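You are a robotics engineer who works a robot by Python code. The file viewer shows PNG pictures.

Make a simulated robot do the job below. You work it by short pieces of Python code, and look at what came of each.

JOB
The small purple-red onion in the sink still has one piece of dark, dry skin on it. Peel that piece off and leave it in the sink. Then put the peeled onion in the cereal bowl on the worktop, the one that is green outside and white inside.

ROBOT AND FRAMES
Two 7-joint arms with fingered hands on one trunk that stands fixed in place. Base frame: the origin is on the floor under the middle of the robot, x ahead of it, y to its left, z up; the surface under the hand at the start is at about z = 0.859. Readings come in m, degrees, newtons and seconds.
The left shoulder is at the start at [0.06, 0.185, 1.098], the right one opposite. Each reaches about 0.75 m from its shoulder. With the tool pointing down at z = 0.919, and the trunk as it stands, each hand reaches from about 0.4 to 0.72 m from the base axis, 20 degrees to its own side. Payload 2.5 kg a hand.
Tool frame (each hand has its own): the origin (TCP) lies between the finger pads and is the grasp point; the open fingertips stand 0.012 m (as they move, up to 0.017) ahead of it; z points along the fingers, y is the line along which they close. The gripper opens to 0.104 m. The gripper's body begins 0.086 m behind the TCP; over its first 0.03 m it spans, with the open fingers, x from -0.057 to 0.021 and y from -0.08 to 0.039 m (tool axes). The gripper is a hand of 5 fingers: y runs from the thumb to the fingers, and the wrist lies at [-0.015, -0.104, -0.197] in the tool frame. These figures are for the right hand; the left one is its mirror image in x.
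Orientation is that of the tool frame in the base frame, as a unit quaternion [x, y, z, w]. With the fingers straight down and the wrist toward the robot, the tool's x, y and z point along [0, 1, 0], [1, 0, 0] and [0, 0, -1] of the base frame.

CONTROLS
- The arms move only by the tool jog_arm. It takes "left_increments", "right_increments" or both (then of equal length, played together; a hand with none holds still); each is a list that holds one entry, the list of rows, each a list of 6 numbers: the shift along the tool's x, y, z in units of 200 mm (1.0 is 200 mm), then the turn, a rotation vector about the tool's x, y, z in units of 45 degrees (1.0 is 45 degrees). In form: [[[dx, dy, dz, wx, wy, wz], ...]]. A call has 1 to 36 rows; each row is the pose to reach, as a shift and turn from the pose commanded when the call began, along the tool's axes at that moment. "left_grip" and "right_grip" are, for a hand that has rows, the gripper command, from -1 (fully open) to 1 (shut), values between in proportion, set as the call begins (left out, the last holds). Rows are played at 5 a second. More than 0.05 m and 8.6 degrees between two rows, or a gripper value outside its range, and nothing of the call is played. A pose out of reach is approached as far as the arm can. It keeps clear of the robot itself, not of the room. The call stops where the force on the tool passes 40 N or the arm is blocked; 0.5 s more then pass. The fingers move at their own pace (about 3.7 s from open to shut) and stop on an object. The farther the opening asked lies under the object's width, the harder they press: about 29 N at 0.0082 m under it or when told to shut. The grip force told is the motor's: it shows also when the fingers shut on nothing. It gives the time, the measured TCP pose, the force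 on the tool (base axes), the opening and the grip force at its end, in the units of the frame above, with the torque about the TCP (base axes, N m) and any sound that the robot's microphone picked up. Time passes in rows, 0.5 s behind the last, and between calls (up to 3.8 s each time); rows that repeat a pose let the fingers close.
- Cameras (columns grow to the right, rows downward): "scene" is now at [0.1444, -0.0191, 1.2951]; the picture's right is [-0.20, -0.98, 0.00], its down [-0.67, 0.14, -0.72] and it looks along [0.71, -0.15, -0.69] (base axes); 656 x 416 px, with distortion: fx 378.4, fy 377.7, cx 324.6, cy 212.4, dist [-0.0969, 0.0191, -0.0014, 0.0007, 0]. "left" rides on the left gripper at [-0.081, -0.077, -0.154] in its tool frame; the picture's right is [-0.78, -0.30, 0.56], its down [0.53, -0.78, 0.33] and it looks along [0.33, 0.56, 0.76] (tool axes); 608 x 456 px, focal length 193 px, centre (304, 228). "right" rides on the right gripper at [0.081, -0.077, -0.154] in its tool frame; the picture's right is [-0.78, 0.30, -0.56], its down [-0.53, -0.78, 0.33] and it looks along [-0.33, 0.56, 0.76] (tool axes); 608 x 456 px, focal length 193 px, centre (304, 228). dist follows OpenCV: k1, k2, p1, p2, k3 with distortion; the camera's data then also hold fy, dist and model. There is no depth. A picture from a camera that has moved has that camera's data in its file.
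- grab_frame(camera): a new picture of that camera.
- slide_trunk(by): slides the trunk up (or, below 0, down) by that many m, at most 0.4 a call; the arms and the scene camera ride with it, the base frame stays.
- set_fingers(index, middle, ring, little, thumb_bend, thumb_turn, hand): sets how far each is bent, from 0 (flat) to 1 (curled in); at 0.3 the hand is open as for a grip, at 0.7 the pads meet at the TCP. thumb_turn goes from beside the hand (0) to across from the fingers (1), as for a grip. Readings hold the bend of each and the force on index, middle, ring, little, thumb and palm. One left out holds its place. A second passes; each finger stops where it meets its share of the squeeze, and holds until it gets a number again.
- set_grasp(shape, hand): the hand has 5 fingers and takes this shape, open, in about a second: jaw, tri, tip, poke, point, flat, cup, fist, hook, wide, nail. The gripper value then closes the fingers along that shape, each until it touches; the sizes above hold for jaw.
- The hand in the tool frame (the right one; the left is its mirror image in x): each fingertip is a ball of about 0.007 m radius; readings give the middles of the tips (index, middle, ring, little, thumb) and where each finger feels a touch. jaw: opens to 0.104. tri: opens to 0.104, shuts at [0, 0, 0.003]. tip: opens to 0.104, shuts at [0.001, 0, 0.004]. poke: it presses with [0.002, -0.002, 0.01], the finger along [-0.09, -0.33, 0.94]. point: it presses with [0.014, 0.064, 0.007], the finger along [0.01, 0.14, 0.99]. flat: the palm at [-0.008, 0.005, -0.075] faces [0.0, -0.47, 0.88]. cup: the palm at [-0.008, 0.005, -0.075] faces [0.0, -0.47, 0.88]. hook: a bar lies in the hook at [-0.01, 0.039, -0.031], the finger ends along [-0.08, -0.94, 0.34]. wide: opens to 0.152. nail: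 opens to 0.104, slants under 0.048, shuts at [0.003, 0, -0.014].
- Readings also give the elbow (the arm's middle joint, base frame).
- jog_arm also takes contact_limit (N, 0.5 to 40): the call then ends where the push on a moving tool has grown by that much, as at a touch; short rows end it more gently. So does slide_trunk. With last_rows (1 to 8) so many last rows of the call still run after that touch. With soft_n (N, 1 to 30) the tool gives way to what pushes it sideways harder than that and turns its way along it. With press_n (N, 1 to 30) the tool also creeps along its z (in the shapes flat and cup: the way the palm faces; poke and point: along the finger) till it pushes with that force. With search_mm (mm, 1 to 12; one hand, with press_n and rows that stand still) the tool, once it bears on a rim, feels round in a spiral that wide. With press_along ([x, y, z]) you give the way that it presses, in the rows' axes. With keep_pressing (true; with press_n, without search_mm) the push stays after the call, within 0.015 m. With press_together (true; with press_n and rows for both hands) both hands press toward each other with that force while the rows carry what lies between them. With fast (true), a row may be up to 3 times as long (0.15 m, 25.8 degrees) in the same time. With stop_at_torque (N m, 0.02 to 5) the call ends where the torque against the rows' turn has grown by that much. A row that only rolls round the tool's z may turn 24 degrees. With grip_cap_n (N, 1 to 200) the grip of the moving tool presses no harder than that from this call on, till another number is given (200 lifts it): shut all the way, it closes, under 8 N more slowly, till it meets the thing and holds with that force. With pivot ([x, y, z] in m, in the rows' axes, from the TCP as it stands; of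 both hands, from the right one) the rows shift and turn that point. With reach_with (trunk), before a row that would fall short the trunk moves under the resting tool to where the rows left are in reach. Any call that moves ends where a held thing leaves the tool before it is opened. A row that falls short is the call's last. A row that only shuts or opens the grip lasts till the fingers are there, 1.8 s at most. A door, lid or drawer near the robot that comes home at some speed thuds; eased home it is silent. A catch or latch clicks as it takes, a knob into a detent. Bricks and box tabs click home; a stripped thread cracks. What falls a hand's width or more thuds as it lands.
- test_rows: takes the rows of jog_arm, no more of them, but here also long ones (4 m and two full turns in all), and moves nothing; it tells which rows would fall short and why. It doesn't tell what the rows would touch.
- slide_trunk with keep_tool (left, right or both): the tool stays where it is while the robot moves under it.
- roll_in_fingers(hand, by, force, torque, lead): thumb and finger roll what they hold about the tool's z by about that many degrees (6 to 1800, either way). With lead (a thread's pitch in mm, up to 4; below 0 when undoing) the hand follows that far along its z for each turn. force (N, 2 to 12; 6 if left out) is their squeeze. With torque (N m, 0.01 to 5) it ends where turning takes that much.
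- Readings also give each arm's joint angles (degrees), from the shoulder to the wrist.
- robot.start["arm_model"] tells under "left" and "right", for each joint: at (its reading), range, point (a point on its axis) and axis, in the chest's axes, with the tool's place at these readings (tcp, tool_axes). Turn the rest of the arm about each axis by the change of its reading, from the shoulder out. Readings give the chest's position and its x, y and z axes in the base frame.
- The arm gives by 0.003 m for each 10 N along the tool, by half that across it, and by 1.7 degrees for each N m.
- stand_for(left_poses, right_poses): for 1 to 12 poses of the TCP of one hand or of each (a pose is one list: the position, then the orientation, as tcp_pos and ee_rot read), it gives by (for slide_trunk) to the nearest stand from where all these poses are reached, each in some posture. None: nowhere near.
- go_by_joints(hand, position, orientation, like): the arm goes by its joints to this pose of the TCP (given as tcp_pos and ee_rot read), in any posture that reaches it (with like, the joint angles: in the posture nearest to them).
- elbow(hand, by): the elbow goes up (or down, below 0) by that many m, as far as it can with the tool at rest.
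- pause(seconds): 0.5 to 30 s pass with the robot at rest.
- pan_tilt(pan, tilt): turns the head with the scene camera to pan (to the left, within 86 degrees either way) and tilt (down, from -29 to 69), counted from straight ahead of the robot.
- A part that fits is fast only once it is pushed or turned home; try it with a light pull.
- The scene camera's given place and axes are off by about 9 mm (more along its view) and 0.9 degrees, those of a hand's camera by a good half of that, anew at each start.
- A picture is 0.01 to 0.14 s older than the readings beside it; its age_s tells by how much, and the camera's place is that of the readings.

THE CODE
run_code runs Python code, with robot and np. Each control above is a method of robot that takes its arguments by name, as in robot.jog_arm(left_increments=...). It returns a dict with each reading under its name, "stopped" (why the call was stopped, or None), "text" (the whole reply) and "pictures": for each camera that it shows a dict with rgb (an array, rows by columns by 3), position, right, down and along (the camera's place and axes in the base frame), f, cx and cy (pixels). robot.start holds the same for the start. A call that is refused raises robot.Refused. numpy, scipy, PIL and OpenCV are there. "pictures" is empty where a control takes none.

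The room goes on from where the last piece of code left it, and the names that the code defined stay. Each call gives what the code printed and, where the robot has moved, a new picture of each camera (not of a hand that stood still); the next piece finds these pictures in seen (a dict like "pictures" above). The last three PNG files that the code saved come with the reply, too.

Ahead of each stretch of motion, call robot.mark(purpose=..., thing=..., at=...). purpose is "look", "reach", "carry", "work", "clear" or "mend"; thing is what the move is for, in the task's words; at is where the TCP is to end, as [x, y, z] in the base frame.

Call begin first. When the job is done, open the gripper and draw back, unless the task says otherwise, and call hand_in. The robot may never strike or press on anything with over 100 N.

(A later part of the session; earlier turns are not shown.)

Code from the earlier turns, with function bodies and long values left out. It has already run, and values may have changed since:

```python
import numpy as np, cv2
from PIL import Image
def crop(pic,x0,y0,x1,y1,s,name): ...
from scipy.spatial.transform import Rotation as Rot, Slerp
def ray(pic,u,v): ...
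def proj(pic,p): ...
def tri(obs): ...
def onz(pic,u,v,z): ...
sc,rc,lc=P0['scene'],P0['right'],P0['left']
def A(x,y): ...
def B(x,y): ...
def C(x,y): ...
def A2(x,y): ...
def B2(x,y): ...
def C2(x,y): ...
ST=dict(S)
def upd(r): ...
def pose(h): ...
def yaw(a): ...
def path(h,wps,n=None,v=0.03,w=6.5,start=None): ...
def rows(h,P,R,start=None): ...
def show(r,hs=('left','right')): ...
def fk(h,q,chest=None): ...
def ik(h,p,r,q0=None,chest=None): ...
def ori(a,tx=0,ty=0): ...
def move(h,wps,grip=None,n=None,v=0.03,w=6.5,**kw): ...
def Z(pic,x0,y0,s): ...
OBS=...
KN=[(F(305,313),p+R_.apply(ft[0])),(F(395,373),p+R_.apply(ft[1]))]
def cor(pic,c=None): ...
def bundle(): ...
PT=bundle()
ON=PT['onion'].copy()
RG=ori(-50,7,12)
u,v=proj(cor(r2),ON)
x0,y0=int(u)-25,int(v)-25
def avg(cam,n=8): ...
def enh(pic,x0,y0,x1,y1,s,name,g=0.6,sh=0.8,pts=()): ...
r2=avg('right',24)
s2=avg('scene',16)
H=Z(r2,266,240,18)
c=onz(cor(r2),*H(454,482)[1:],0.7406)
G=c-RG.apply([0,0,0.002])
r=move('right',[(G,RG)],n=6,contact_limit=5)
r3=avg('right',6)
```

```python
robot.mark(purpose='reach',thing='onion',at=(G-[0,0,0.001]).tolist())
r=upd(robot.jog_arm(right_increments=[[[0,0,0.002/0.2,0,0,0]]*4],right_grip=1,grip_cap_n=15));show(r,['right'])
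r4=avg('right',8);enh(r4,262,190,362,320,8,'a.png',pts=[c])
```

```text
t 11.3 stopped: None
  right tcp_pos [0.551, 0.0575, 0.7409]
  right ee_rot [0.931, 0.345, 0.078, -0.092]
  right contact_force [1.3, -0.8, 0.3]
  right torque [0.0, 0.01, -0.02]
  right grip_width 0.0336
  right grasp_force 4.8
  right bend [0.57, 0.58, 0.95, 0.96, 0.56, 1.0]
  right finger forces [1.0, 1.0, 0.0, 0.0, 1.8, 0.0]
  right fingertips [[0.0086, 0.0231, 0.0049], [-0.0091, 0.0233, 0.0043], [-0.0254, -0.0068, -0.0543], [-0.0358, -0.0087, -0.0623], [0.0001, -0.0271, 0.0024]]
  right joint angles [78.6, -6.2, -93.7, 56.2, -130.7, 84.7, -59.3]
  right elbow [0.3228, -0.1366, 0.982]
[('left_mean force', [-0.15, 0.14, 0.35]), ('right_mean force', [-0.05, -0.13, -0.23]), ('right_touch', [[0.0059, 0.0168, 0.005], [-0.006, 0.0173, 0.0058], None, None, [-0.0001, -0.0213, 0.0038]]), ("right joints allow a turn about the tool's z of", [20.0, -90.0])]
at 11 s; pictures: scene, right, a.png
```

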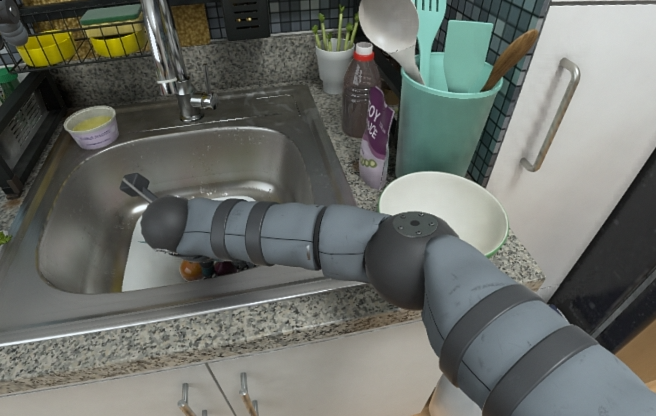

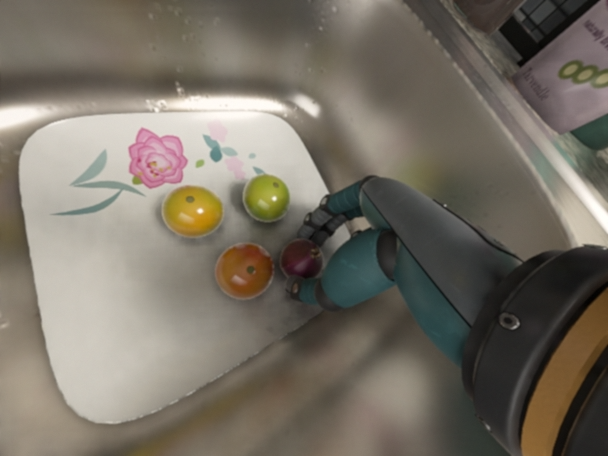

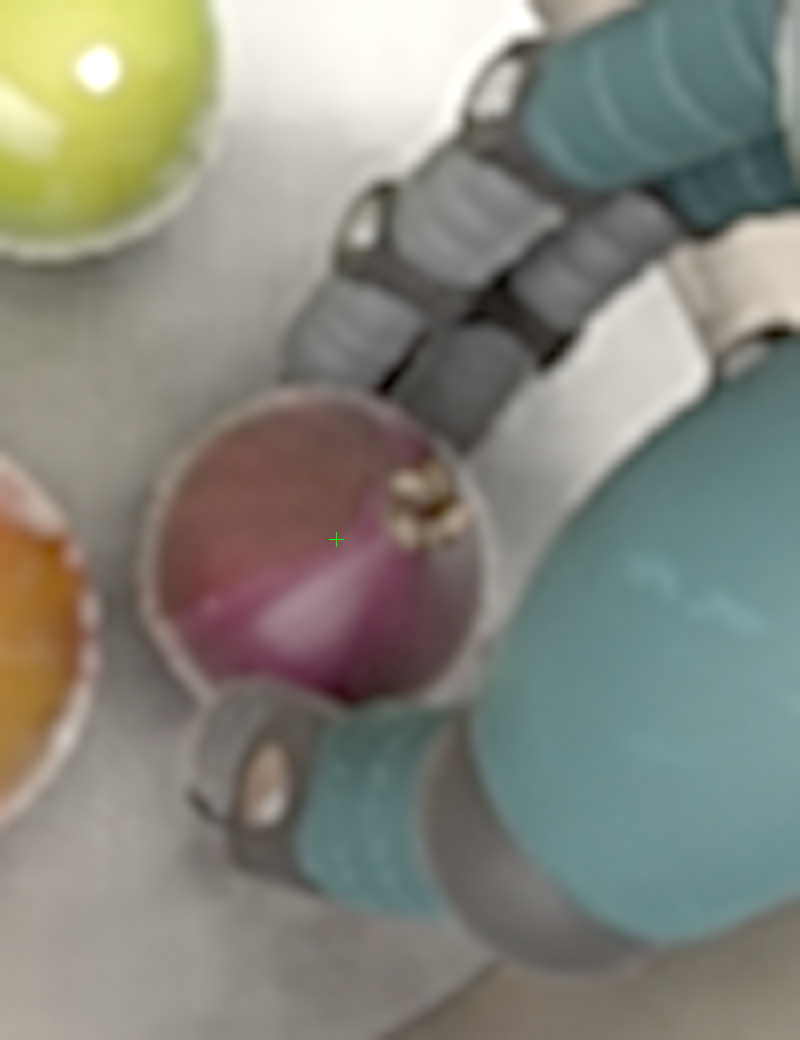

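```python
NT=RG.inv().apply([np.cos(np.radians(40)),np.sin(np.radians(40)),0]);AT=RG.inv().apply([0,0,1]);print(NT,AT)
W=np.array([0.515,0.06,0.93]);RW=ori(20,0,48);print(RW.as_matrix())
def frame(z,y):
    z=np.array(z,float);z/=np.linalg.norm(z);y=np.array(y,float);y=y-z*(y@z);y/=np.linalg.norm(y);return Rot.from_matrix(np.array([np.cross(y,z),y,z]).T)
n=RW.apply(NT);RL=frame(-n,RW.apply([0,1,0]));WL=W+0.085*n;print(n,WL)
Pr,Rr=path('right',[([0.548,0.056,0.80],RG),([0.535,0.05,0.875],ori(-32,5,18)),(W,RW)],n=22)
Pl,Rl=path('left',[([0.40,0.17,1.09],Slerp([0,1],Rot.concatenate([pose('left')[1],RL]))(0.5)),(WL,RL)],n=14)
pl,rl=pose('left');Pl=np.vstack([[pl]*8,Pl]);Rl=Rot.concatenate([rl]*8+[Rl])
def balls(h,p,r):
    s=1 if h=='right' else -1
    B=[([0,0,0],.025),([0,.04,-.03],.02),([0,-.04,-.03],.02),([-.015,0,-.09],.045),([-.015,-.05,-.125],.045),([-.015,-.104,-.197],.04),([.081,-.077,-.154],.025),([.04,-.077,-.154],.015)]
    if h=='left':B+=[([0,.06,0],.012),([-.04,.06,-.01],.012),([0,-.06,0],.012)]
    return [(p+r.apply(np.array(b)*[s,1,1]),q) for b,q in B]
def gap(pl,rl,pr,rr):return min(np.linalg.norm(a-b)-x-y for a,x in balls('left',pl,rl) for b,y in balls('right',pr,rr))
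TAP=[np.array(x) for x in([0.637,0.087,1.01],[0.637,0.087,1.05],[0.645,0.088,1.09],[0.68,0.09,1.14])]
def tapgap(h,p,r):return min(np.linalg.norm(a-t)-x-0.015 for a,x in balls(h,p,r) for t in TAP)
ql=qr=None
for i in range(22):
    qr,e1,_=ik('right',Pr[i],Rr[i],qr);ql,e2,_=ik('left',Pl[i],Rl[i],ql);a=fk('right',qr)[2];b=fk('left',ql)[2]
    print(i,round(gap(Pl[i],Rl[i],Pr[i],Rr[i]),3),round(tapgap('right',Pr[i],Rr[i]),3),qr.round(),round(e1),a[3].round(2),a[5].round(2),ql.round(),round(e2),b[3].round(2))
print(robot.test_rows(right_increments=rows('right',Pr,Rr),left_increments=rows('left',Pl,Rl))['text'])
```

```text
[0.9781 0.0253 0.2064] [ 0.2079 -0.1192 -0.9709]
[[-0.2289  0.9397 -0.2542]
 [ 0.6288  0.342   0.6983]
 [ 0.7431  0.     -0.6691]]
[-0.2525  0.7678  0.5888] [0.4935 0.1253 0.98  ]
0 0.172 0.094 [  79.   -6.  -94.   55. -130.   84.  -60.] 0 [ 0.32 -0.13  0.98] [0.46 0.08 0.94] [ 132.   37.  -67.   96.   98. -115.   62.] 0 [0.22 0.33 1.2 ]
1 0.164 0.089 [  79.   -6.  -93.   56. -130.   85.  -60.] 0 [ 0.32 -0.13  0.99] [0.45 0.08 0.95] [ 132.   37.  -67.   96.   98. -115.   62.] 0 [0.22 0.33 1.2 ]
2 0.151 0.081 [  81.   -6.  -92.   58. -129.   87.  -60.] 0 [ 0.32 -0.14  1.  ] [0.45 0.08 0.97] [ 132.   37.  -67.   96.   98. -115.   62.] 0 [0.22 0.33 1.2 ]
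3 0.133 0.072 [  83.   -5.  -91.   59. -128.   89.  -61.] 0 [ 0.33 -0.14  1.  ] [0.45 0.08 0.98] [ 132.   37.  -67.   96.   98. -115.   62.] 0 [0.22 0.33 1.2 ]
4 0.113 0.067 [  85.   -3.  -90.   63. -127.   91.  -62.] 0 [ 0.33 -0.15  1.02] [0.45 0.08 1.01] [ 132.   37.  -68.   96.   98. -115.   62.] 0 [0.22 0.33 1.2 ]
5 0.097 0.074 [  87.    1.  -88.   70. -126.   91.  -63.] 0 [ 0.33 -0.17  1.03] [0.44 0.06 1.03] [ 132.   37.  -68.   96.   98. -115.   62.] 0 [0.22 0.33 1.2 ]
6 0.085 0.087 [  89.    5.  -87.   76. -126.   90.  -66.] 0 [ 0.33 -0.19  1.04] [0.43 0.05 1.05] [ 132.   37.  -68.   96.   98. -115.   62.] 0 [0.22 0.33 1.2 ]
7 0.081 0.091 [  91.    8.  -86.   82. -125.   89.  -69.] 0 [ 0.33 -0.2   1.04] [0.42 0.04 1.06] [ 132.   37.  -68.   96.   98. -115.   62.] 0 [0.22 0.33 1.2 ]
8 0.086 0.091 [  91.   12.  -84.   86. -125.   86.  -71.] 0 [ 0.33 -0.22  1.04] [0.42 0.02 1.07] [ 132.   38.  -67.   97.   98. -114.   63.] 0 [0.22 0.34 1.19]
9 0.077 0.092 [  90.   15.  -83.   89. -124.   82.  -74.] 0 [ 0.33 -0.23  1.04] [0.42 0.   1.07] [ 130.   41.  -67.  100.   98. -113.   64.] 0 [0.22 0.35 1.18]
10 0.072 0.092 [  90.   18.  -81.   91. -123.   78.  -78.] 0 [ 0.32 -0.25  1.04] [ 0.42 -0.01  1.08] [ 127.   47.  -65.  103.   98. -109.   66.] 0 [0.21 0.37 1.16]
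11 0.076 0.093 [  89.   21.  -80.   93. -122.   74.  -81.] 0 [ 0.32 -0.26  1.04] [ 0.42 -0.03  1.08] [ 124.   53.  -65.  107.   98. -105.   68.] 0 [0.2  0.39 1.14]
12 0.087 0.088 [  88.   24.  -78.   94. -120.   70.  -86.] 0 [ 0.32 -0.27  1.03] [ 0.42 -0.05  1.08] [120.  58. -64. 111.  97. -99.  69.] 0 [0.19 0.41 1.12]
13 0.096 0.084 [  87.   26.  -77.   95. -117.   66.  -91.] 0 [ 0.31 -0.28  1.03] [ 0.42 -0.06  1.08] [116.  63. -64. 114.  96. -93.  71.] 0 [0.18 0.42 1.11]
14 0.103 0.081 [  85.   28.  -75.   95. -114.   62.  -97.] 0 [ 0.31 -0.29  1.02] [ 0.43 -0.07  1.08] [112.  67. -65. 117.  95. -86.  74.] 0 [0.17 0.43 1.09]
15 0.111 0.077 [  84.   30.  -73.   94. -110.   58. -103.] 0 [ 0.3  -0.3   1.02] [ 0.43 -0.09  1.08] [108.  71. -66. 119.  93. -79.  76.] 0 [0.16 0.44 1.08]
16 0.119 0.075 [  82.   30.  -72.   92. -105.   55. -111.] 0 [ 0.3  -0.3   1.01] [ 0.44 -0.1   1.07] [104.  73. -67. 121.  90. -72.  79.] 0 [0.15 0.44 1.07]
17 0.111 0.072 [  80.   31.  -70.   90. -100.   52. -119.] 0 [ 0.3  -0.31  1.  ] [ 0.45 -0.11  1.07] [100.  74. -70. 122.  86. -64.  83.] 0 [0.15 0.44 1.06]
18 0.083 0.07 [  78.   31.  -68.   88.  -95.   51. -126.] 0 [ 0.3 -0.3  1. ] [ 0.46 -0.12  1.06] [ 95.  74. -72. 123.  80. -56.  88.] 0 [0.15 0.44 1.05]
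19 0.057 0.069 [  77.   30.  -66.   87.  -92.   50. -132.] 0 [ 0.3  -0.3   0.99] [ 0.47 -0.12  1.05] [ 91.  72. -74. 122.  73. -50.  94.] 0 [0.16 0.44 1.04]
20 0.041 0.068 [  76.   30.  -65.   85.  -90.   50. -135.] 0 [ 0.3  -0.3   0.99] [ 0.47 -0.12  1.05] [ 88.  71. -75. 122.  68. -46.  98.] 0 [0.17 0.44 1.04]
21 0.035 0.068 [  76.   30.  -65.   85.  -89.   50. -136.] 0 [ 0.3  -0.3   0.99] [ 0.47 -0.12  1.05] [ 87.  70. -75. 121.  66. -45. 100.] 0 [0.17 0.43 1.04]
every row is in reach
left fingertips at the last pose, as now bent (base frame): [[0.549, 0.138, 0.983], [0.547, 0.147, 0.968], [0.543, 0.16, 0.957], [0.533, 0.182, 0.956], [0.437, 0.104, 0.98]]
right fingertips at the last pose, as now bent (base frame): [[0.533, 0.078, 0.934], [0.537, 0.066, 0.922], [0.528, 0.005, 0.949], [0.531, -0.008, 0.946], [0.489, 0.054, 0.929]]
at 11 s; pictures: scene
```

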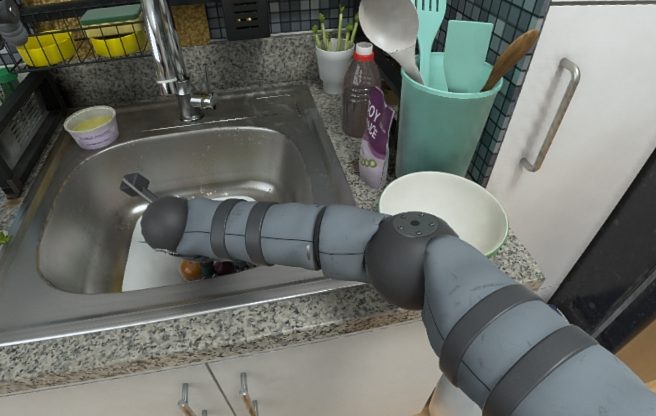

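```python
robot.mark(purpose='carry',thing='onion',at=W.tolist())
r=upd(robot.jog_arm(right_increments=rows('right',Pr,Rr)));show(r,['right'])
def view(cam,p,half,name,n=12,pts=(),g=0.6,sh=0.6):
    pic=avg(cam,n);u,v=proj(cor(pic),p);x0,y0=max(0,int(u)-half),max(0,int(v)-half);s=int(round(900/(2*half)))
    enh(pic,x0,y0,x0+2*half,y0+2*half,s,name,pts=pts,g=g,sh=sh);print(cam,name,x0,y0,s,'dist',round(np.linalg.norm(p-pic['position']),3));return pic,Z(cor(pic),x0,y0,s)
def onion():
    p,R=pose('right');return p+R.apply(OC)
OC=np.array([0,-0.002,0.004])
s5,ZS=view('scene',onion(),32,'a.png');r5,ZR=view('right',onion(),37,'b.png');l5,ZL=view('left',onion(),18,'c.png')
```

```text
t 16.6 stopped: None
  right tcp_pos [0.515, 0.0605, 0.9323]
  right ee_rot [0.525, 0.748, 0.233, -0.333]
  right contact_force [0.6, 0.8, -0.2]
  right torque [-0.02, 0.04, 0.0]
  right grip_width 0.0308
  right grasp_force 14.8
  right bend [0.59, 0.59, 1.0, 1.0, 0.56, 1.0]
  right finger forces [7.2, 6.2, 0.0, 0.0, 13.4, 0.0]
  right fingertips [[0.0093, 0.0217, 0.0039], [-0.0091, 0.022, 0.0043], [-0.025, -0.0051, -0.0649], [-0.0366, -0.0057, -0.07], [-0.0003, -0.0258, 0.0033]]
  right joint angles [77.3, 30.2, -67.3, 86.1, -88.5, 48.8, -134.6]
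  right elbow [0.2994, -0.3059, 0.9925]
[('right_touch', [[0.0075, 0.018, 0.0041], [-0.0084, 0.0167, 0.0057], None, None, [0.0006, -0.0211, 0.0045]]), ("right joints allow a turn about the tool's z of", [100.0, -20.0]), ('heard', 'pop')]
scene a.png 162 166 14 dist 0.485
right b.png 267 221 12 dist 0.193
left c.png 342 191 25 dist 0.448
at 17 s; pictures: scene, right, a.png, b.png, c.png
```

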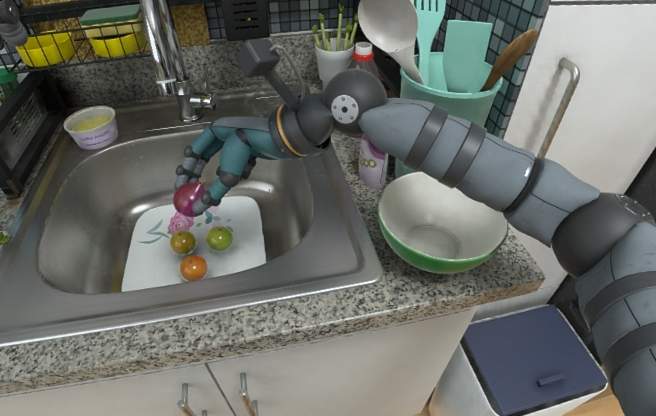

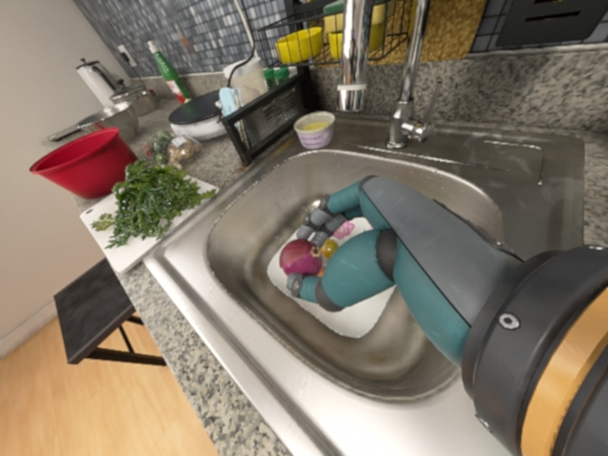

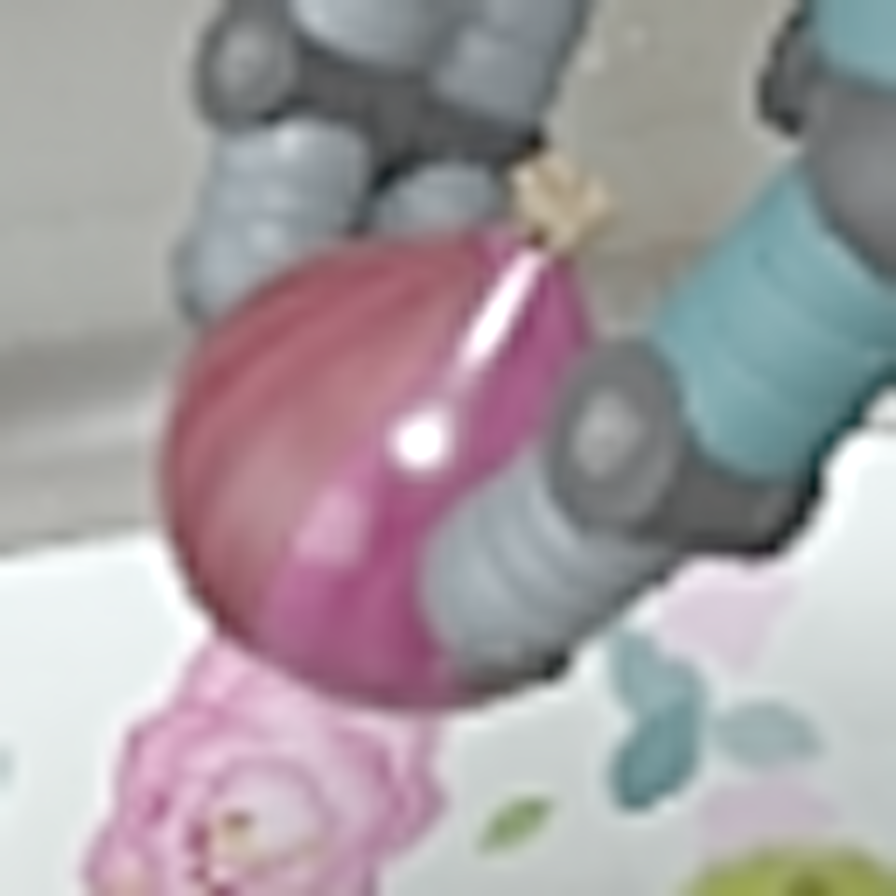

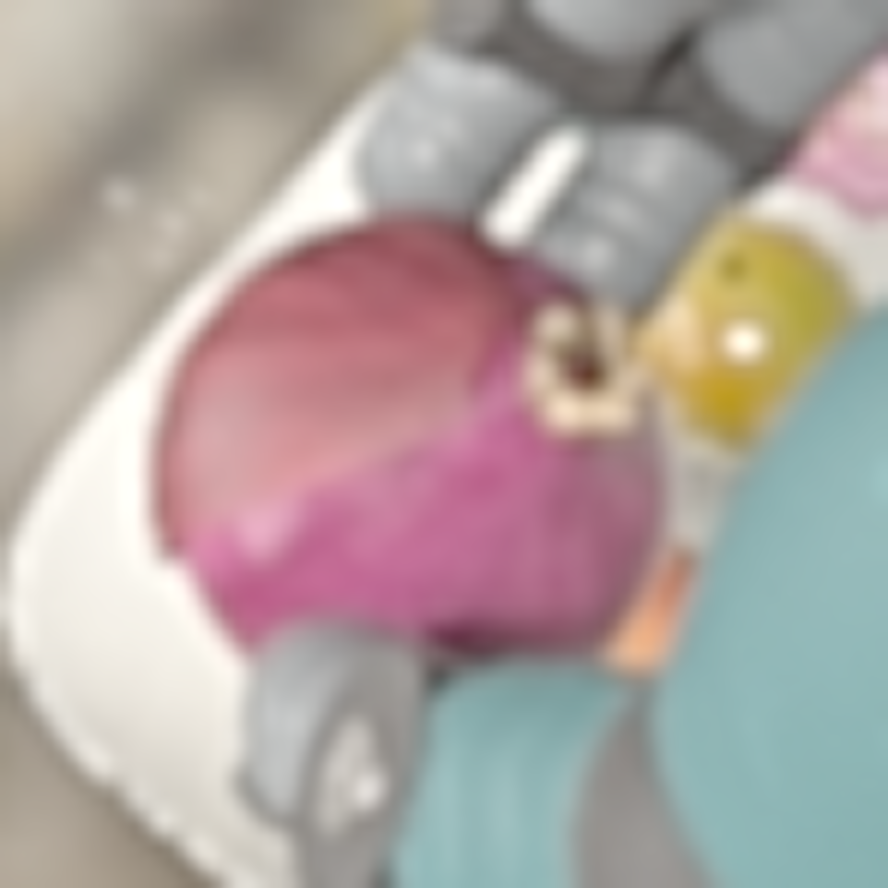

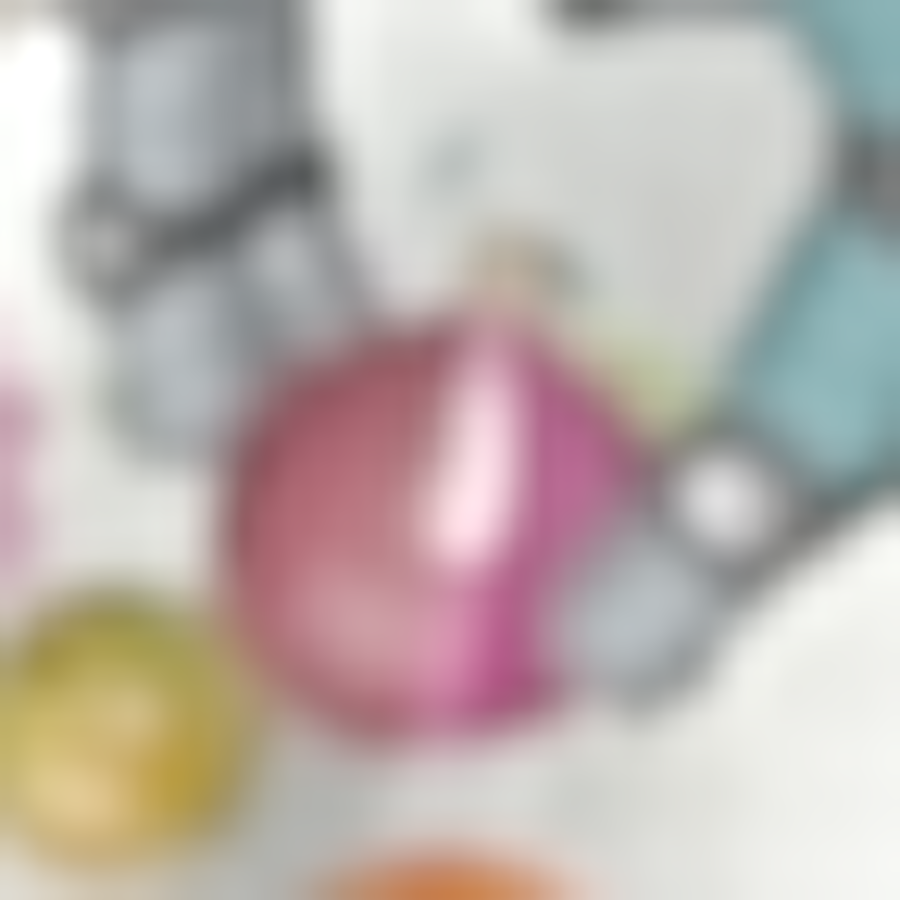

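```python
print(r['text'][-600:])
enh(r4,267,221,341,295,12,'a.png',sh=0.6);enh(r3,267,221,341,295,12,'b.png',sh=0.6)
enh(s5,120,160,280,300,6,'c.png',g=1,sh=0.4)
```

```text
0.0217, 0.0039], [-0.0091, 0.022, 0.0043], [-0.025, -0.0051, -0.0649], [-0.0366, -0.0057, -0.07], [-0.0003, -0.0258, 0.0033]]
right_touch: [[0.0075, 0.018, 0.0041], [-0.0084, 0.0167, 0.0057], -, -, [0.0006, -0.0211, 0.0045]]
right_joint angles: [77.3, 30.2, -67.3, 86.1, -88.5, 48.8, -134.6]
right_elbow: [0.2994, -0.3059, 0.9925]
right joints allow a turn about the tool's z of: [100.0, -20.0]
trunk travel left (down, up): [-0.593, 0.257]
chest position: [0.0035, 0.0006, 1.0369]
chest axes: [[1.0, 0.0, -0.0039], [0.0, 1.0, -0.0003], [0.0039, 0.0003, 1.0]]
head pan, tilt: [-11.6, 43.3]
heard: pop
at 17 s; pictures: a.png, b.png, c.png
```

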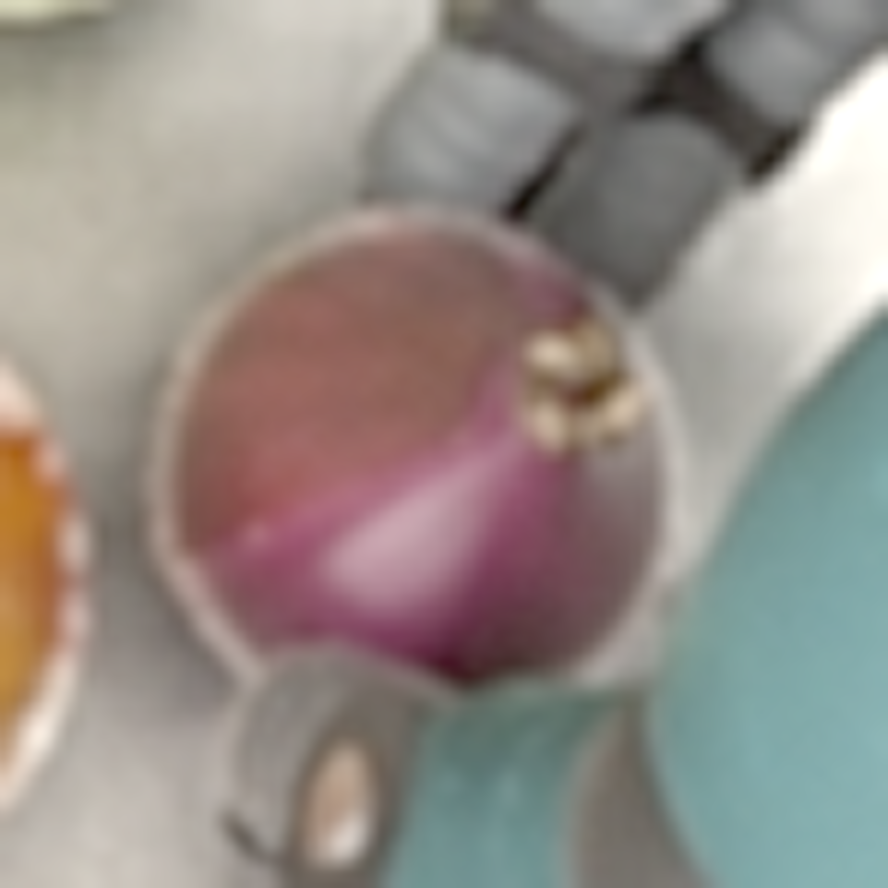

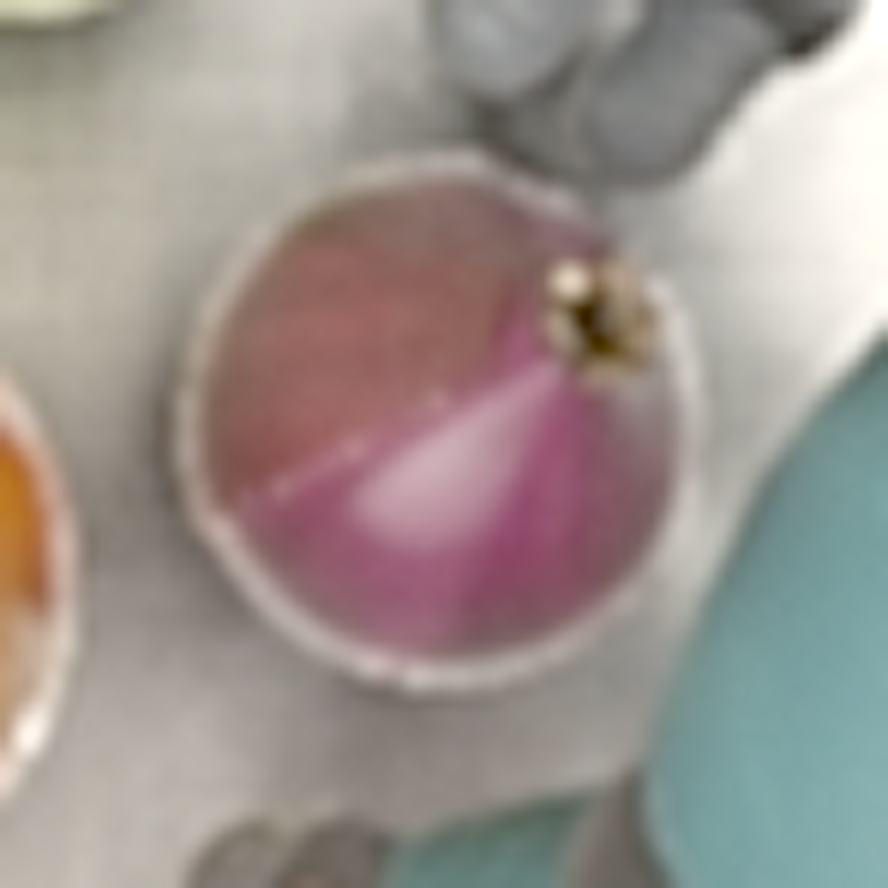

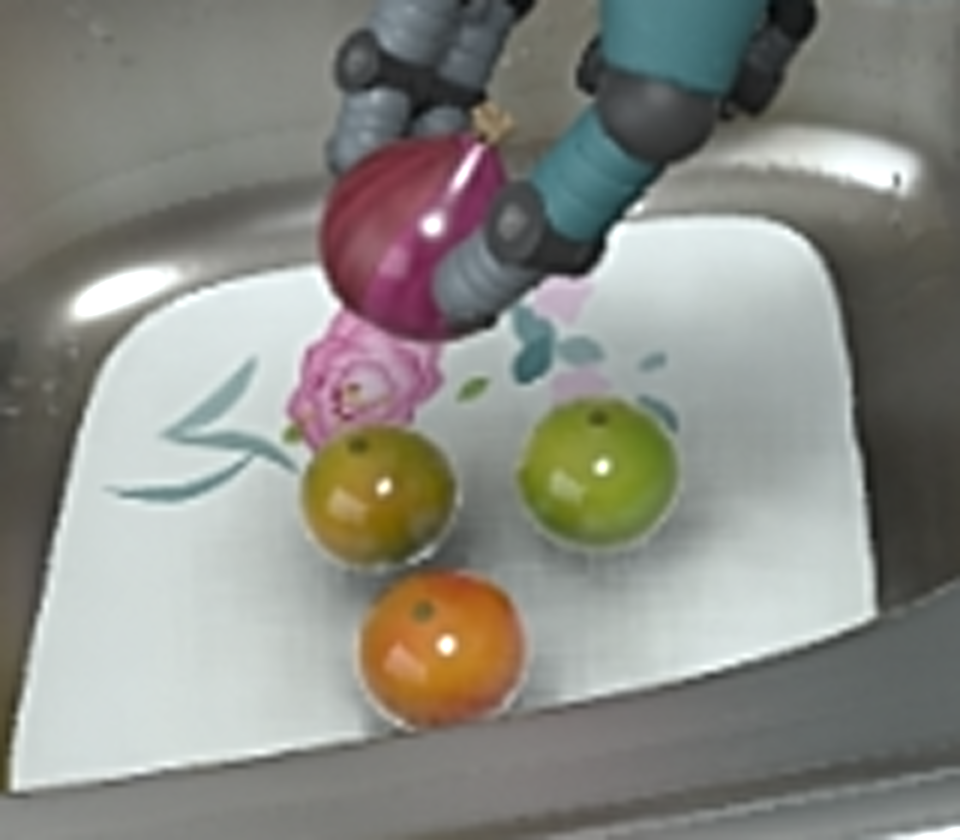

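```python
pR,RR=pose('right')
def T(p):return RR.inv().apply(np.array(p)-pR)
c,e=tri([ZS(388,476),ZR(412,462),ZL(440,545)]);print('centre',c,T(c),e)
t,e=tri([ZS(560,200),ZR(585,368),ZL(515,270)]);print('tuft',t,T(t),e,np.linalg.norm(t-c),(T(t)-T(c))/np.linalg.norm(t-c))
ax=(t-c)/np.linalg.norm(t-c);e1=RR.apply([1,0,0]);e1-=ax*(e1@ax);e1/=np.linalg.norm(e1);e2=np.cross(ax,e1)
def sph(o,c=c,rad=0.0205):
    p,d=ray(*o);b=(c-p)@d;h=rad**2-np.sum((p+b*d-c)**2);q=p+d*(b-np.sqrt(max(h,0)))-c
    return q
def ang(q):return round(np.degrees(np.arccos(q@ax/np.linalg.norm(q)))),round(np.degrees(np.arctan2(q@e2,q@e1))),round(np.linalg.norm(q),4)
for o in[ZS(485,240),ZS(480,290),ZS(420,385),ZS(335,480),ZS(285,565),ZS(250,640),ZS(162,480),ZS(400,710),ZR(165,552),ZR(300,490),ZR(460,420),ZR(520,320),ZR(505,255),ZR(400,213),ZR(230,290),ZR(660,500),ZR(220,610),ZL(410,740),ZL(420,620)]:print(o[0]['name'],ang(sph(o)))
for x in ST['right_touch']:
    if x is not None:print('touch',ang(pR+RR.apply(x)-c))
c2=np.array([0.5519,0.0579,0.7406])
for o in[H(510,168),H(170,590),H(330,505),H(530,260)]:
    q=sph((cor(r2),o[1],o[2]),c2);print(np.degrees(np.arccos(q[2]/np.linalg.norm(q))),np.degrees(np.arctan2(q[1],q[0])),np.linalg.norm(q))
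pts=[pR+RR.apply(x) for x in ST['right_fingertips']]+[c,t]
enh(s5,162,166,226,230,14,'a.png',pts=pts);enh(r5,267,221,341,295,12,'b.png',pts=pts);enh(l5,342,191,378,227,25,'c.png',pts=pts)
```

```text
centre [0.5109 0.0684 0.9283] [ 0.0029 -0.0012  0.0092] [[1.2, 1.2], [-1.6, -1.6], [0.1, -0.4]]
tuft [0.5152 0.049  0.9523] [ 0.0076 -0.0038 -0.0215] [[0.6, 1.1], [-1.4, -1.7], [0.3, -0.5]] 0.031192584842650414 [ 0.1509 -0.0833 -0.985 ]
scene (30, -95, np.float64(0.0231))
scene (10, -55, np.float64(0.0205))
scene (37, 42, np.float64(0.0205))
scene (67, 42, np.float64(0.0205))
scene (91, 43, np.float64(0.0205))
scene (119, 43, np.float64(0.0205))
scene (106, -7, np.float64(0.0205))
scene (119, 88, np.float64(0.0205))
right (99, 50, np.float64(0.0205))
right (48, 52, np.float64(0.0205))
right (12, 65, np.float64(0.0205))
right (16, -88, np.float64(0.0205))
right (34, -79, np.float64(0.0205))
right (50, -49, np.float64(0.0205))
right (68, -5, np.float64(0.0205))
right (64, -172, np.float64(0.022))
right (88, 67, np.float64(0.0205))
left (114, 43, np.float64(0.0205))
left (73, 37, np.float64(0.0205))
touch (78, -78, np.float64(0.0204))
touch (89, -122, np.float64(0.0214))
touch (73, 99, np.float64(0.0206))
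69.24102712977742 -31.02947792625393 0.02050000000000003
83.1781103797566 85.98918844332454 0.020500000000000004
39.74674846755026 83.75587626799752 0.020500000000000015
30.898921261693992 -23.90244264115115 0.02050000000000004
at 17 s; pictures: a.png, b.png, c.png
```

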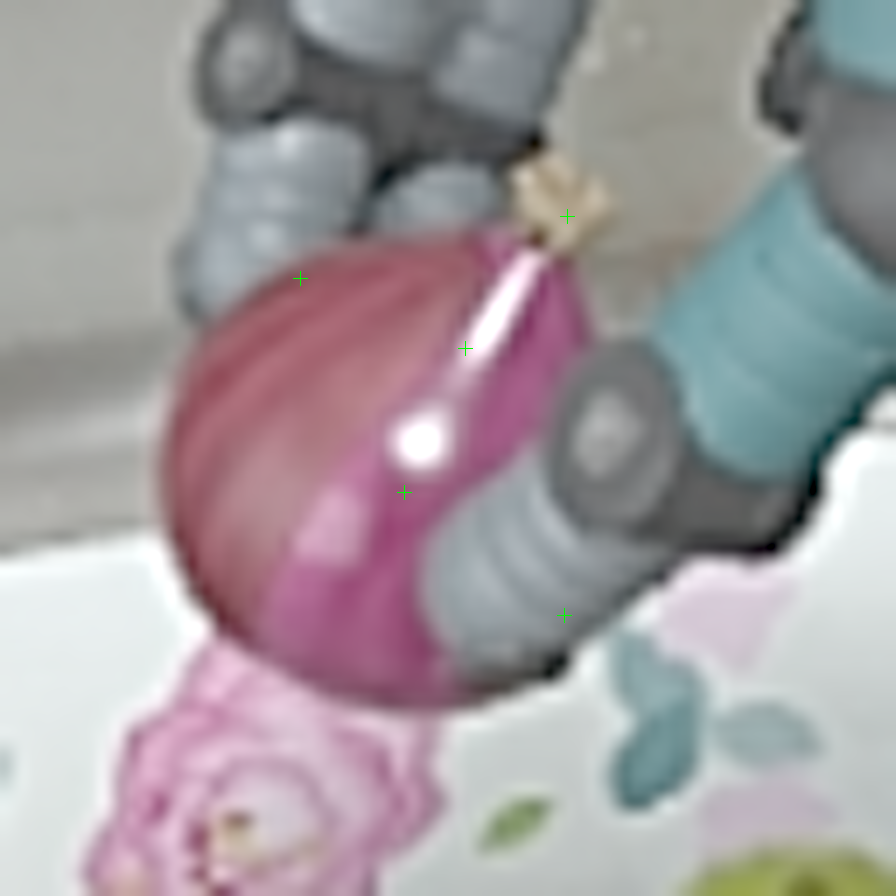

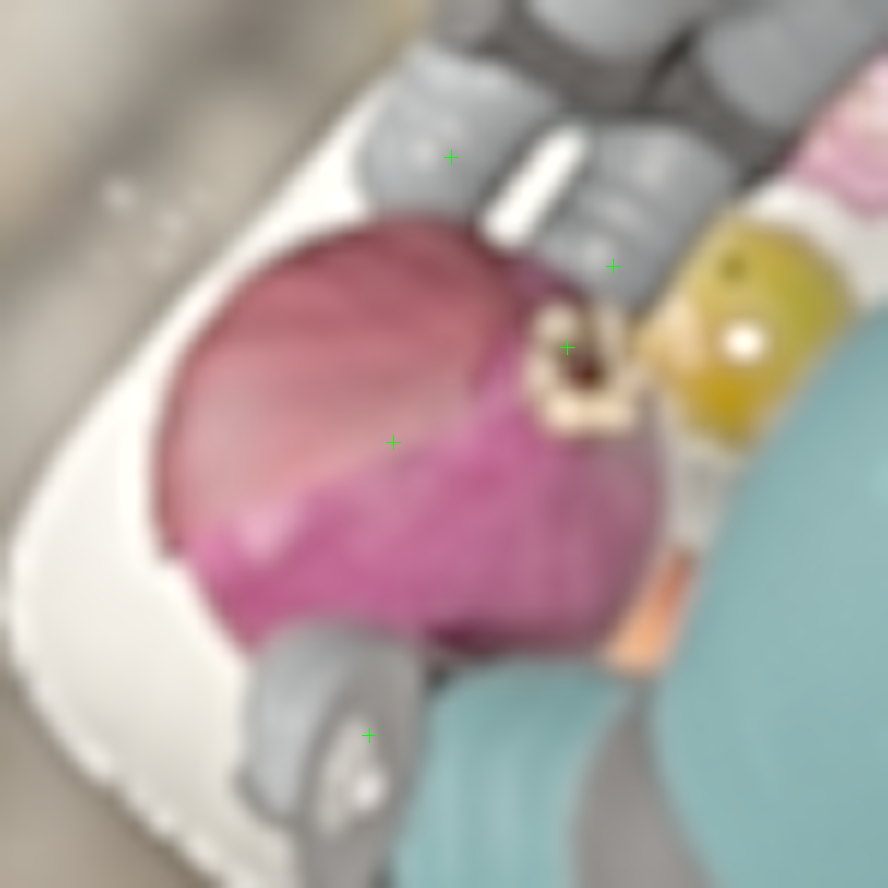

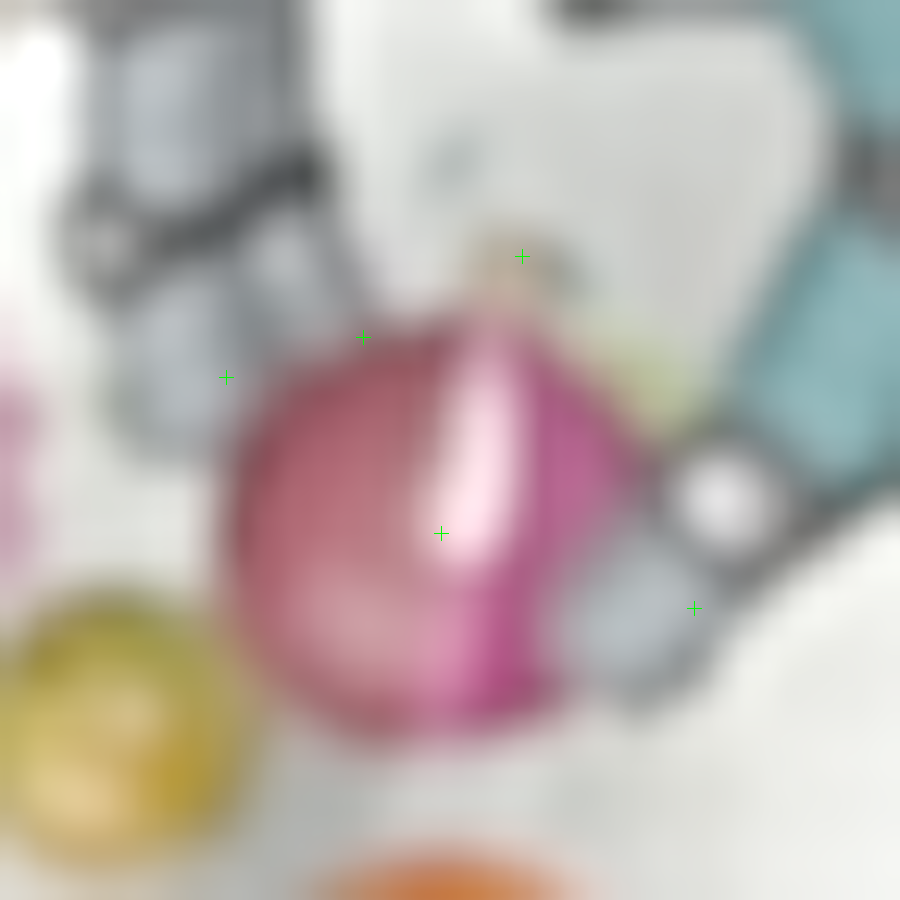

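```python
s5z,r5z,l5z=Z(s5,162,166,14),Z(r5,267,221,12),Z(l5,342,191,25)
ft=ST['right_fingertips']
OBS['held']=[s5z(388,476),r5z(412,462),l5z(440,545)];OBS['heldtuft']=[s5z(560,200),r5z(585,368),l5z(515,270)]
OBS['onion'].append(H(454,480));OBS['otop'].append(H(607,385))
s5w=Z(s5,120,160,6)
OBS['gstem'].append(s5w(598,417));OBS['ostem'].append(s5w(422,609));OBS['ystem'].append(s5w(358,443))
KN+=[(s5z(503,597),pR+RR.apply(ft[4])),(s5z(255,272),pR+RR.apply(ft[0])),(l5z(635,625),pR+RR.apply(ft[4])),(l5z(185,385),pR+RR.apply(ft[0])),(r5z(430,160),pR+RR.apply(ft[0]))]
PT=bundle();print({k:v for k,v in PT.items()});print(T(PT['held']),T(PT['heldtuft']))
```

```text
scene [7.1867 0.2277 5.474 ] [-0.5607  0.071   0.6862]
right [-1.4285  7.521   7.9072] [-0.2635  0.3026 -0.1653]
left [ 4.4151 -2.5805 -3.323 ] [-0.1719  0.1572  0.268 ]
rms 0.41394460499527563 [-0.4469  0.1593 -1.9164  0.1698  1.4943  0.3174  0.1021 -1.0208  1.407  -0.0774  0.4617  0.3231  1.1012 -0.1441]
{'onion': array([0.5524, 0.0548, 0.7372]), 'orange': array([0.5615, 0.1098, 0.7403]), 'yellow': array([0.6245, 0.1302, 0.7394]), 'green': array([0.6191, 0.066 , 0.7401]), 'otop': array([0.5527, 0.0542, 0.7666]), 'leaf': array([0.6867, 0.1092, 0.7169]), 'leaf2': array([0.6939, 0.0904, 0.7172]), 'gstem': array([0.6199, 0.0611, 0.7617]), 'ostem': array([0.5586, 0.1092, 0.7611]), 'ystem': array([0.625 , 0.1299, 0.761 ]), 'leaf3': array([0.6866, 0.0518, 0.7165]), 'bowlbot': array([ 0.4209, -0.2186,  0.8775]), 'held': array([0.5117, 0.0661, 0.9269]), 'heldtuft': array([0.5155, 0.0466, 0.9516])}
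[ 0.0003 -0.0012  0.0084] [ 0.0054 -0.0043 -0.0228]
at 17 s; pictures: none, as the robot has not moved
```

```python
OC=np.array([0.0,-0.0012,0.0077]);c=onion();ax=PT['heldtuft']-PT['held'];ax/=np.linalg.norm(ax)
e1=RR.apply([1,0,0]);e1-=ax*(e1@ax);e1/=np.linalg.norm(e1);e2=np.cross(ax,e1)
def dirn(pol,az):pol,az=np.radians([pol,az]);return np.cos(pol)*ax+np.sin(pol)*(np.cos(az)*e1+np.sin(az)*e2)
n=dirn(92,-2);RL=frame(-n,ax);WL=c+0.065*n;print(c,ax,n,RL.as_matrix(),WL)
Pl,Rl=path('left',[([0.43,0.19,1.07],Slerp([0,1],Rot.concatenate([pose('left')[1],RL]))(0.55)),(WL,RL)],w=7)
ql=None
for i in range(len(Pl)):
    ql,e_,_=ik('left',Pl[i],Rl[i],ql);b=fk('left',ql)[2]
    print(i,round(gap(Pl[i],Rl[i],pR,RR),3),round(tapgap('left',Pl[i],Rl[i]),3),ql.round(),round(e_),b[3].round(2),b[5].round(2),(Pl[i]+Rl[i].apply([-0.081,-0.077,-0.154])).round(2))
print(robot.test_rows(left_increments=rows('left',Pl,Rl))['text'])
print('rack',tri([(cor(r5),223,120),(cor(sc),0,178)]),tri([(cor(r5),247,165),(cor(sc),32,222)]))
```

```text
[0.5119 0.0655 0.9271] [ 0.1207 -0.6163  0.7782] [-0.2205  0.7698  0.599 ] [[ 0.9688  0.1131  0.2205]
 [ 0.244  -0.5898 -0.7698]
 [ 0.043   0.7996 -0.599 ]] [0.4976 0.1155 0.9661]
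0 0.131 0.21 [ 132.   38.  -67.   97.   98. -115.   61.] 0 [0.22 0.34 1.19] [0.26 0.15 1.36] [0.28 0.05 1.31]
1 0.134 0.207 [ 130.   41.  -66.  100.   97. -112.   59.] 0 [0.22 0.35 1.18] [0.26 0.16 1.35] [0.28 0.06 1.31]
2 0.139 0.202 [ 127.   47.  -64.  103.   97. -108.   54.] 0 [0.21 0.37 1.16] [0.26 0.19 1.34] [0.27 0.09 1.3 ]
3 0.144 0.196 [ 122.   54.  -61.  107.   97. -101.   48.] 0 [0.2  0.39 1.14] [0.26 0.22 1.32] [0.27 0.12 1.28]
4 0.147 0.189 [117.  61. -60. 110.  97. -93.  41.] 0 [0.19 0.41 1.11] [0.26 0.25 1.29] [0.27 0.14 1.27]
5 0.148 0.182 [112.  67. -58. 112.  99. -84.  33.] 0 [0.17 0.43 1.09] [0.27 0.28 1.27] [0.27 0.17 1.25]
6 0.148 0.175 [106.  72. -58. 113. 102. -74.  24.] 0 [0.15 0.44 1.07] [0.28 0.3  1.24] [0.27 0.19 1.23]
7 0.146 0.168 [100.  77. -58. 113. 107. -65.  13.] 0 [0.14 0.44 1.06] [0.29 0.32 1.22] [0.27 0.21 1.2 ]
8 0.144 0.158 [ 94.  79. -59. 111. 114. -56.   0.] 0 [0.12 0.45 1.05] [0.31 0.34 1.19] [0.28 0.23 1.18]
9 0.14 0.146 [ 88.  81. -60. 109. 123. -50. -14.] 0 [0.12 0.45 1.04] [0.33 0.35 1.16] [0.29 0.25 1.15]
10 0.127 0.132 [ 82.  80. -60. 106. 133. -46. -30.] 0 [0.13 0.45 1.04] [0.35 0.36 1.13] [0.3  0.26 1.13]
11 0.106 0.116 [ 75.  77. -58. 102. 142. -45. -45.] 0 [0.14 0.44 1.03] [0.37 0.36 1.1 ] [0.31 0.27 1.1 ]
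12 0.082 0.1 [ 69.  72. -56.  97. 149. -46. -58.] 0 [0.16 0.44 1.01] [0.39 0.36 1.07] [0.33 0.27 1.07]
13 0.056 0.086 [ 64.  65. -54.  92. 153. -50. -69.] 0 [0.18 0.42 0.99] [0.42 0.35 1.04] [0.35 0.27 1.04]
14 0.035 0.078 [ 62.  60. -53.  86. 155. -54. -76.] 0 [0.2  0.41 0.98] [0.44 0.34 1.02] [0.36 0.26 1.01]
15 0.021 0.072 [ 61.  56. -52.  83. 155. -56. -80.] 0 [0.21 0.4  0.97] [0.45 0.33 1.01] [0.37 0.26 1.  ]
16 0.017 0.07 [ 61.  55. -52.  81. 155. -57. -81.] 0 [0.21 0.4  0.96] [0.46 0.33 1.  ] [0.38 0.26 0.99]
every row is in reach
left fingertips at the last pose, as now bent (base frame): [[0.499, 0.077, 1.011], [0.516, 0.079, 1.012], [0.532, 0.086, 1.016], [0.542, 0.106, 1.026], [0.492, 0.148, 0.918]]
rack (array([0.6616, 0.3695, 0.9605]), [[0.0, 0.3], [-0.1, -0.3]]) (array([0.6707, 0.3777, 0.8548]), [[-0.1, -0.8], [0.5, 1.0]])
at 17 s; pictures: scene
```

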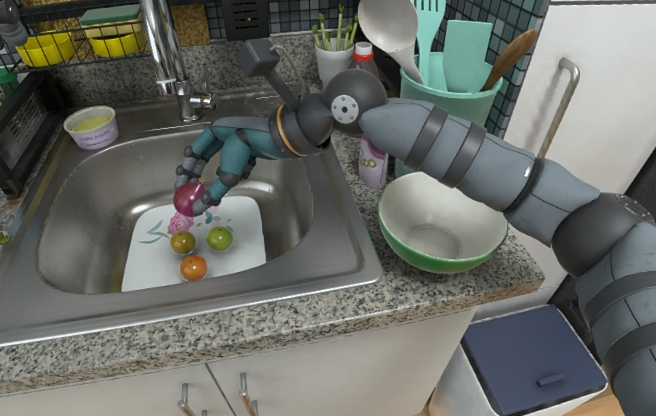

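```python
robot.mark(purpose='reach',thing='piece of dry skin',at=WL.tolist())
r=upd(robot.set_grasp(shape='tip',hand='left'))
r=upd(robot.jog_arm(left_increments=rows('left',Pl,Rl),left_grip=0.08));show(r)
s6,ZS=view('scene',onion()+[0,0.02,0.01],56,'a.png');r6,ZR=view('right',onion(),56,'b.png');l6,ZL=view('left',onion(),32,'c.png',n=20)
```

```text
t 22.0 stopped: None
  left tcp_pos [0.4983, 0.115, 0.9672]
  left ee_rot [0.888, 0.099, 0.075, 0.442]
  left contact_force [0.3, 0.0, -0.6]
  left torque [0.01, 0.0, -0.03]
  left grip_width 0.0478
  left grasp_force 0.1
  left bend [0.51, 0.93, 0.95, 0.96, 0.51, 1.0]
  left finger forces [0.0, 0.0, 0.0, 0.0, 0.0, 0.0]
  left fingertips [[0.0001, 0.0306, 0.0043], [0.0084, -0.0033, -0.0464], [0.0246, -0.0079, -0.0559], [0.0362, -0.0085, -0.0618], [-0.0003, -0.0318, 0.0027]]
  left joint angles [54.3, 52.5, -41.7, 82.7, 147.6, -58.8, -76.0]
  left elbow [0.212, 0.3919, 0.9496]
  right tcp_pos [0.5155, 0.0614, 0.9313]
  right ee_rot [0.525, 0.748, 0.233, -0.333]
  right contact_force [0.2, 0.3, -0.6]
  right torque [0.01, 0.0, 0.01]
  right grip_width 0.0298
  right grasp_force 15.0
  right bend [0.59, 0.59, 1.0, 1.0, 0.57, 1.0]
  right finger forces [7.3, 5.9, 0.1, 0.0, 13.1, 0.0]
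  right fingertips [[0.0089, 0.0211, 0.0039], [-0.0094, 0.0204, 0.0038], [-0.025, -0.0051, -0.0649], [-0.0374, -0.0055, -0.0699], [0.0011, -0.0248, 0.004]]
  right joint angles [77.4, 30.2, -67.3, 86.1, -88.5, 48.9, -134.5]
  right elbow [0.2994, -0.3059, 0.9925]
[('right_touch', [[0.0066, 0.0171, 0.0052], [-0.0071, 0.0169, 0.0063], None, None, [0.0004, -0.0198, 0.0036]]), ("left joints allow a turn about the tool's z of", [110.0, -50.0])]
scene a.png 114 139 8 dist 0.484
right b.png 244 202 8 dist 0.197
left c.png 296 244 14 dist 0.244
at 22 s; pictures: scene, left, a.png, b.png, c.png
```

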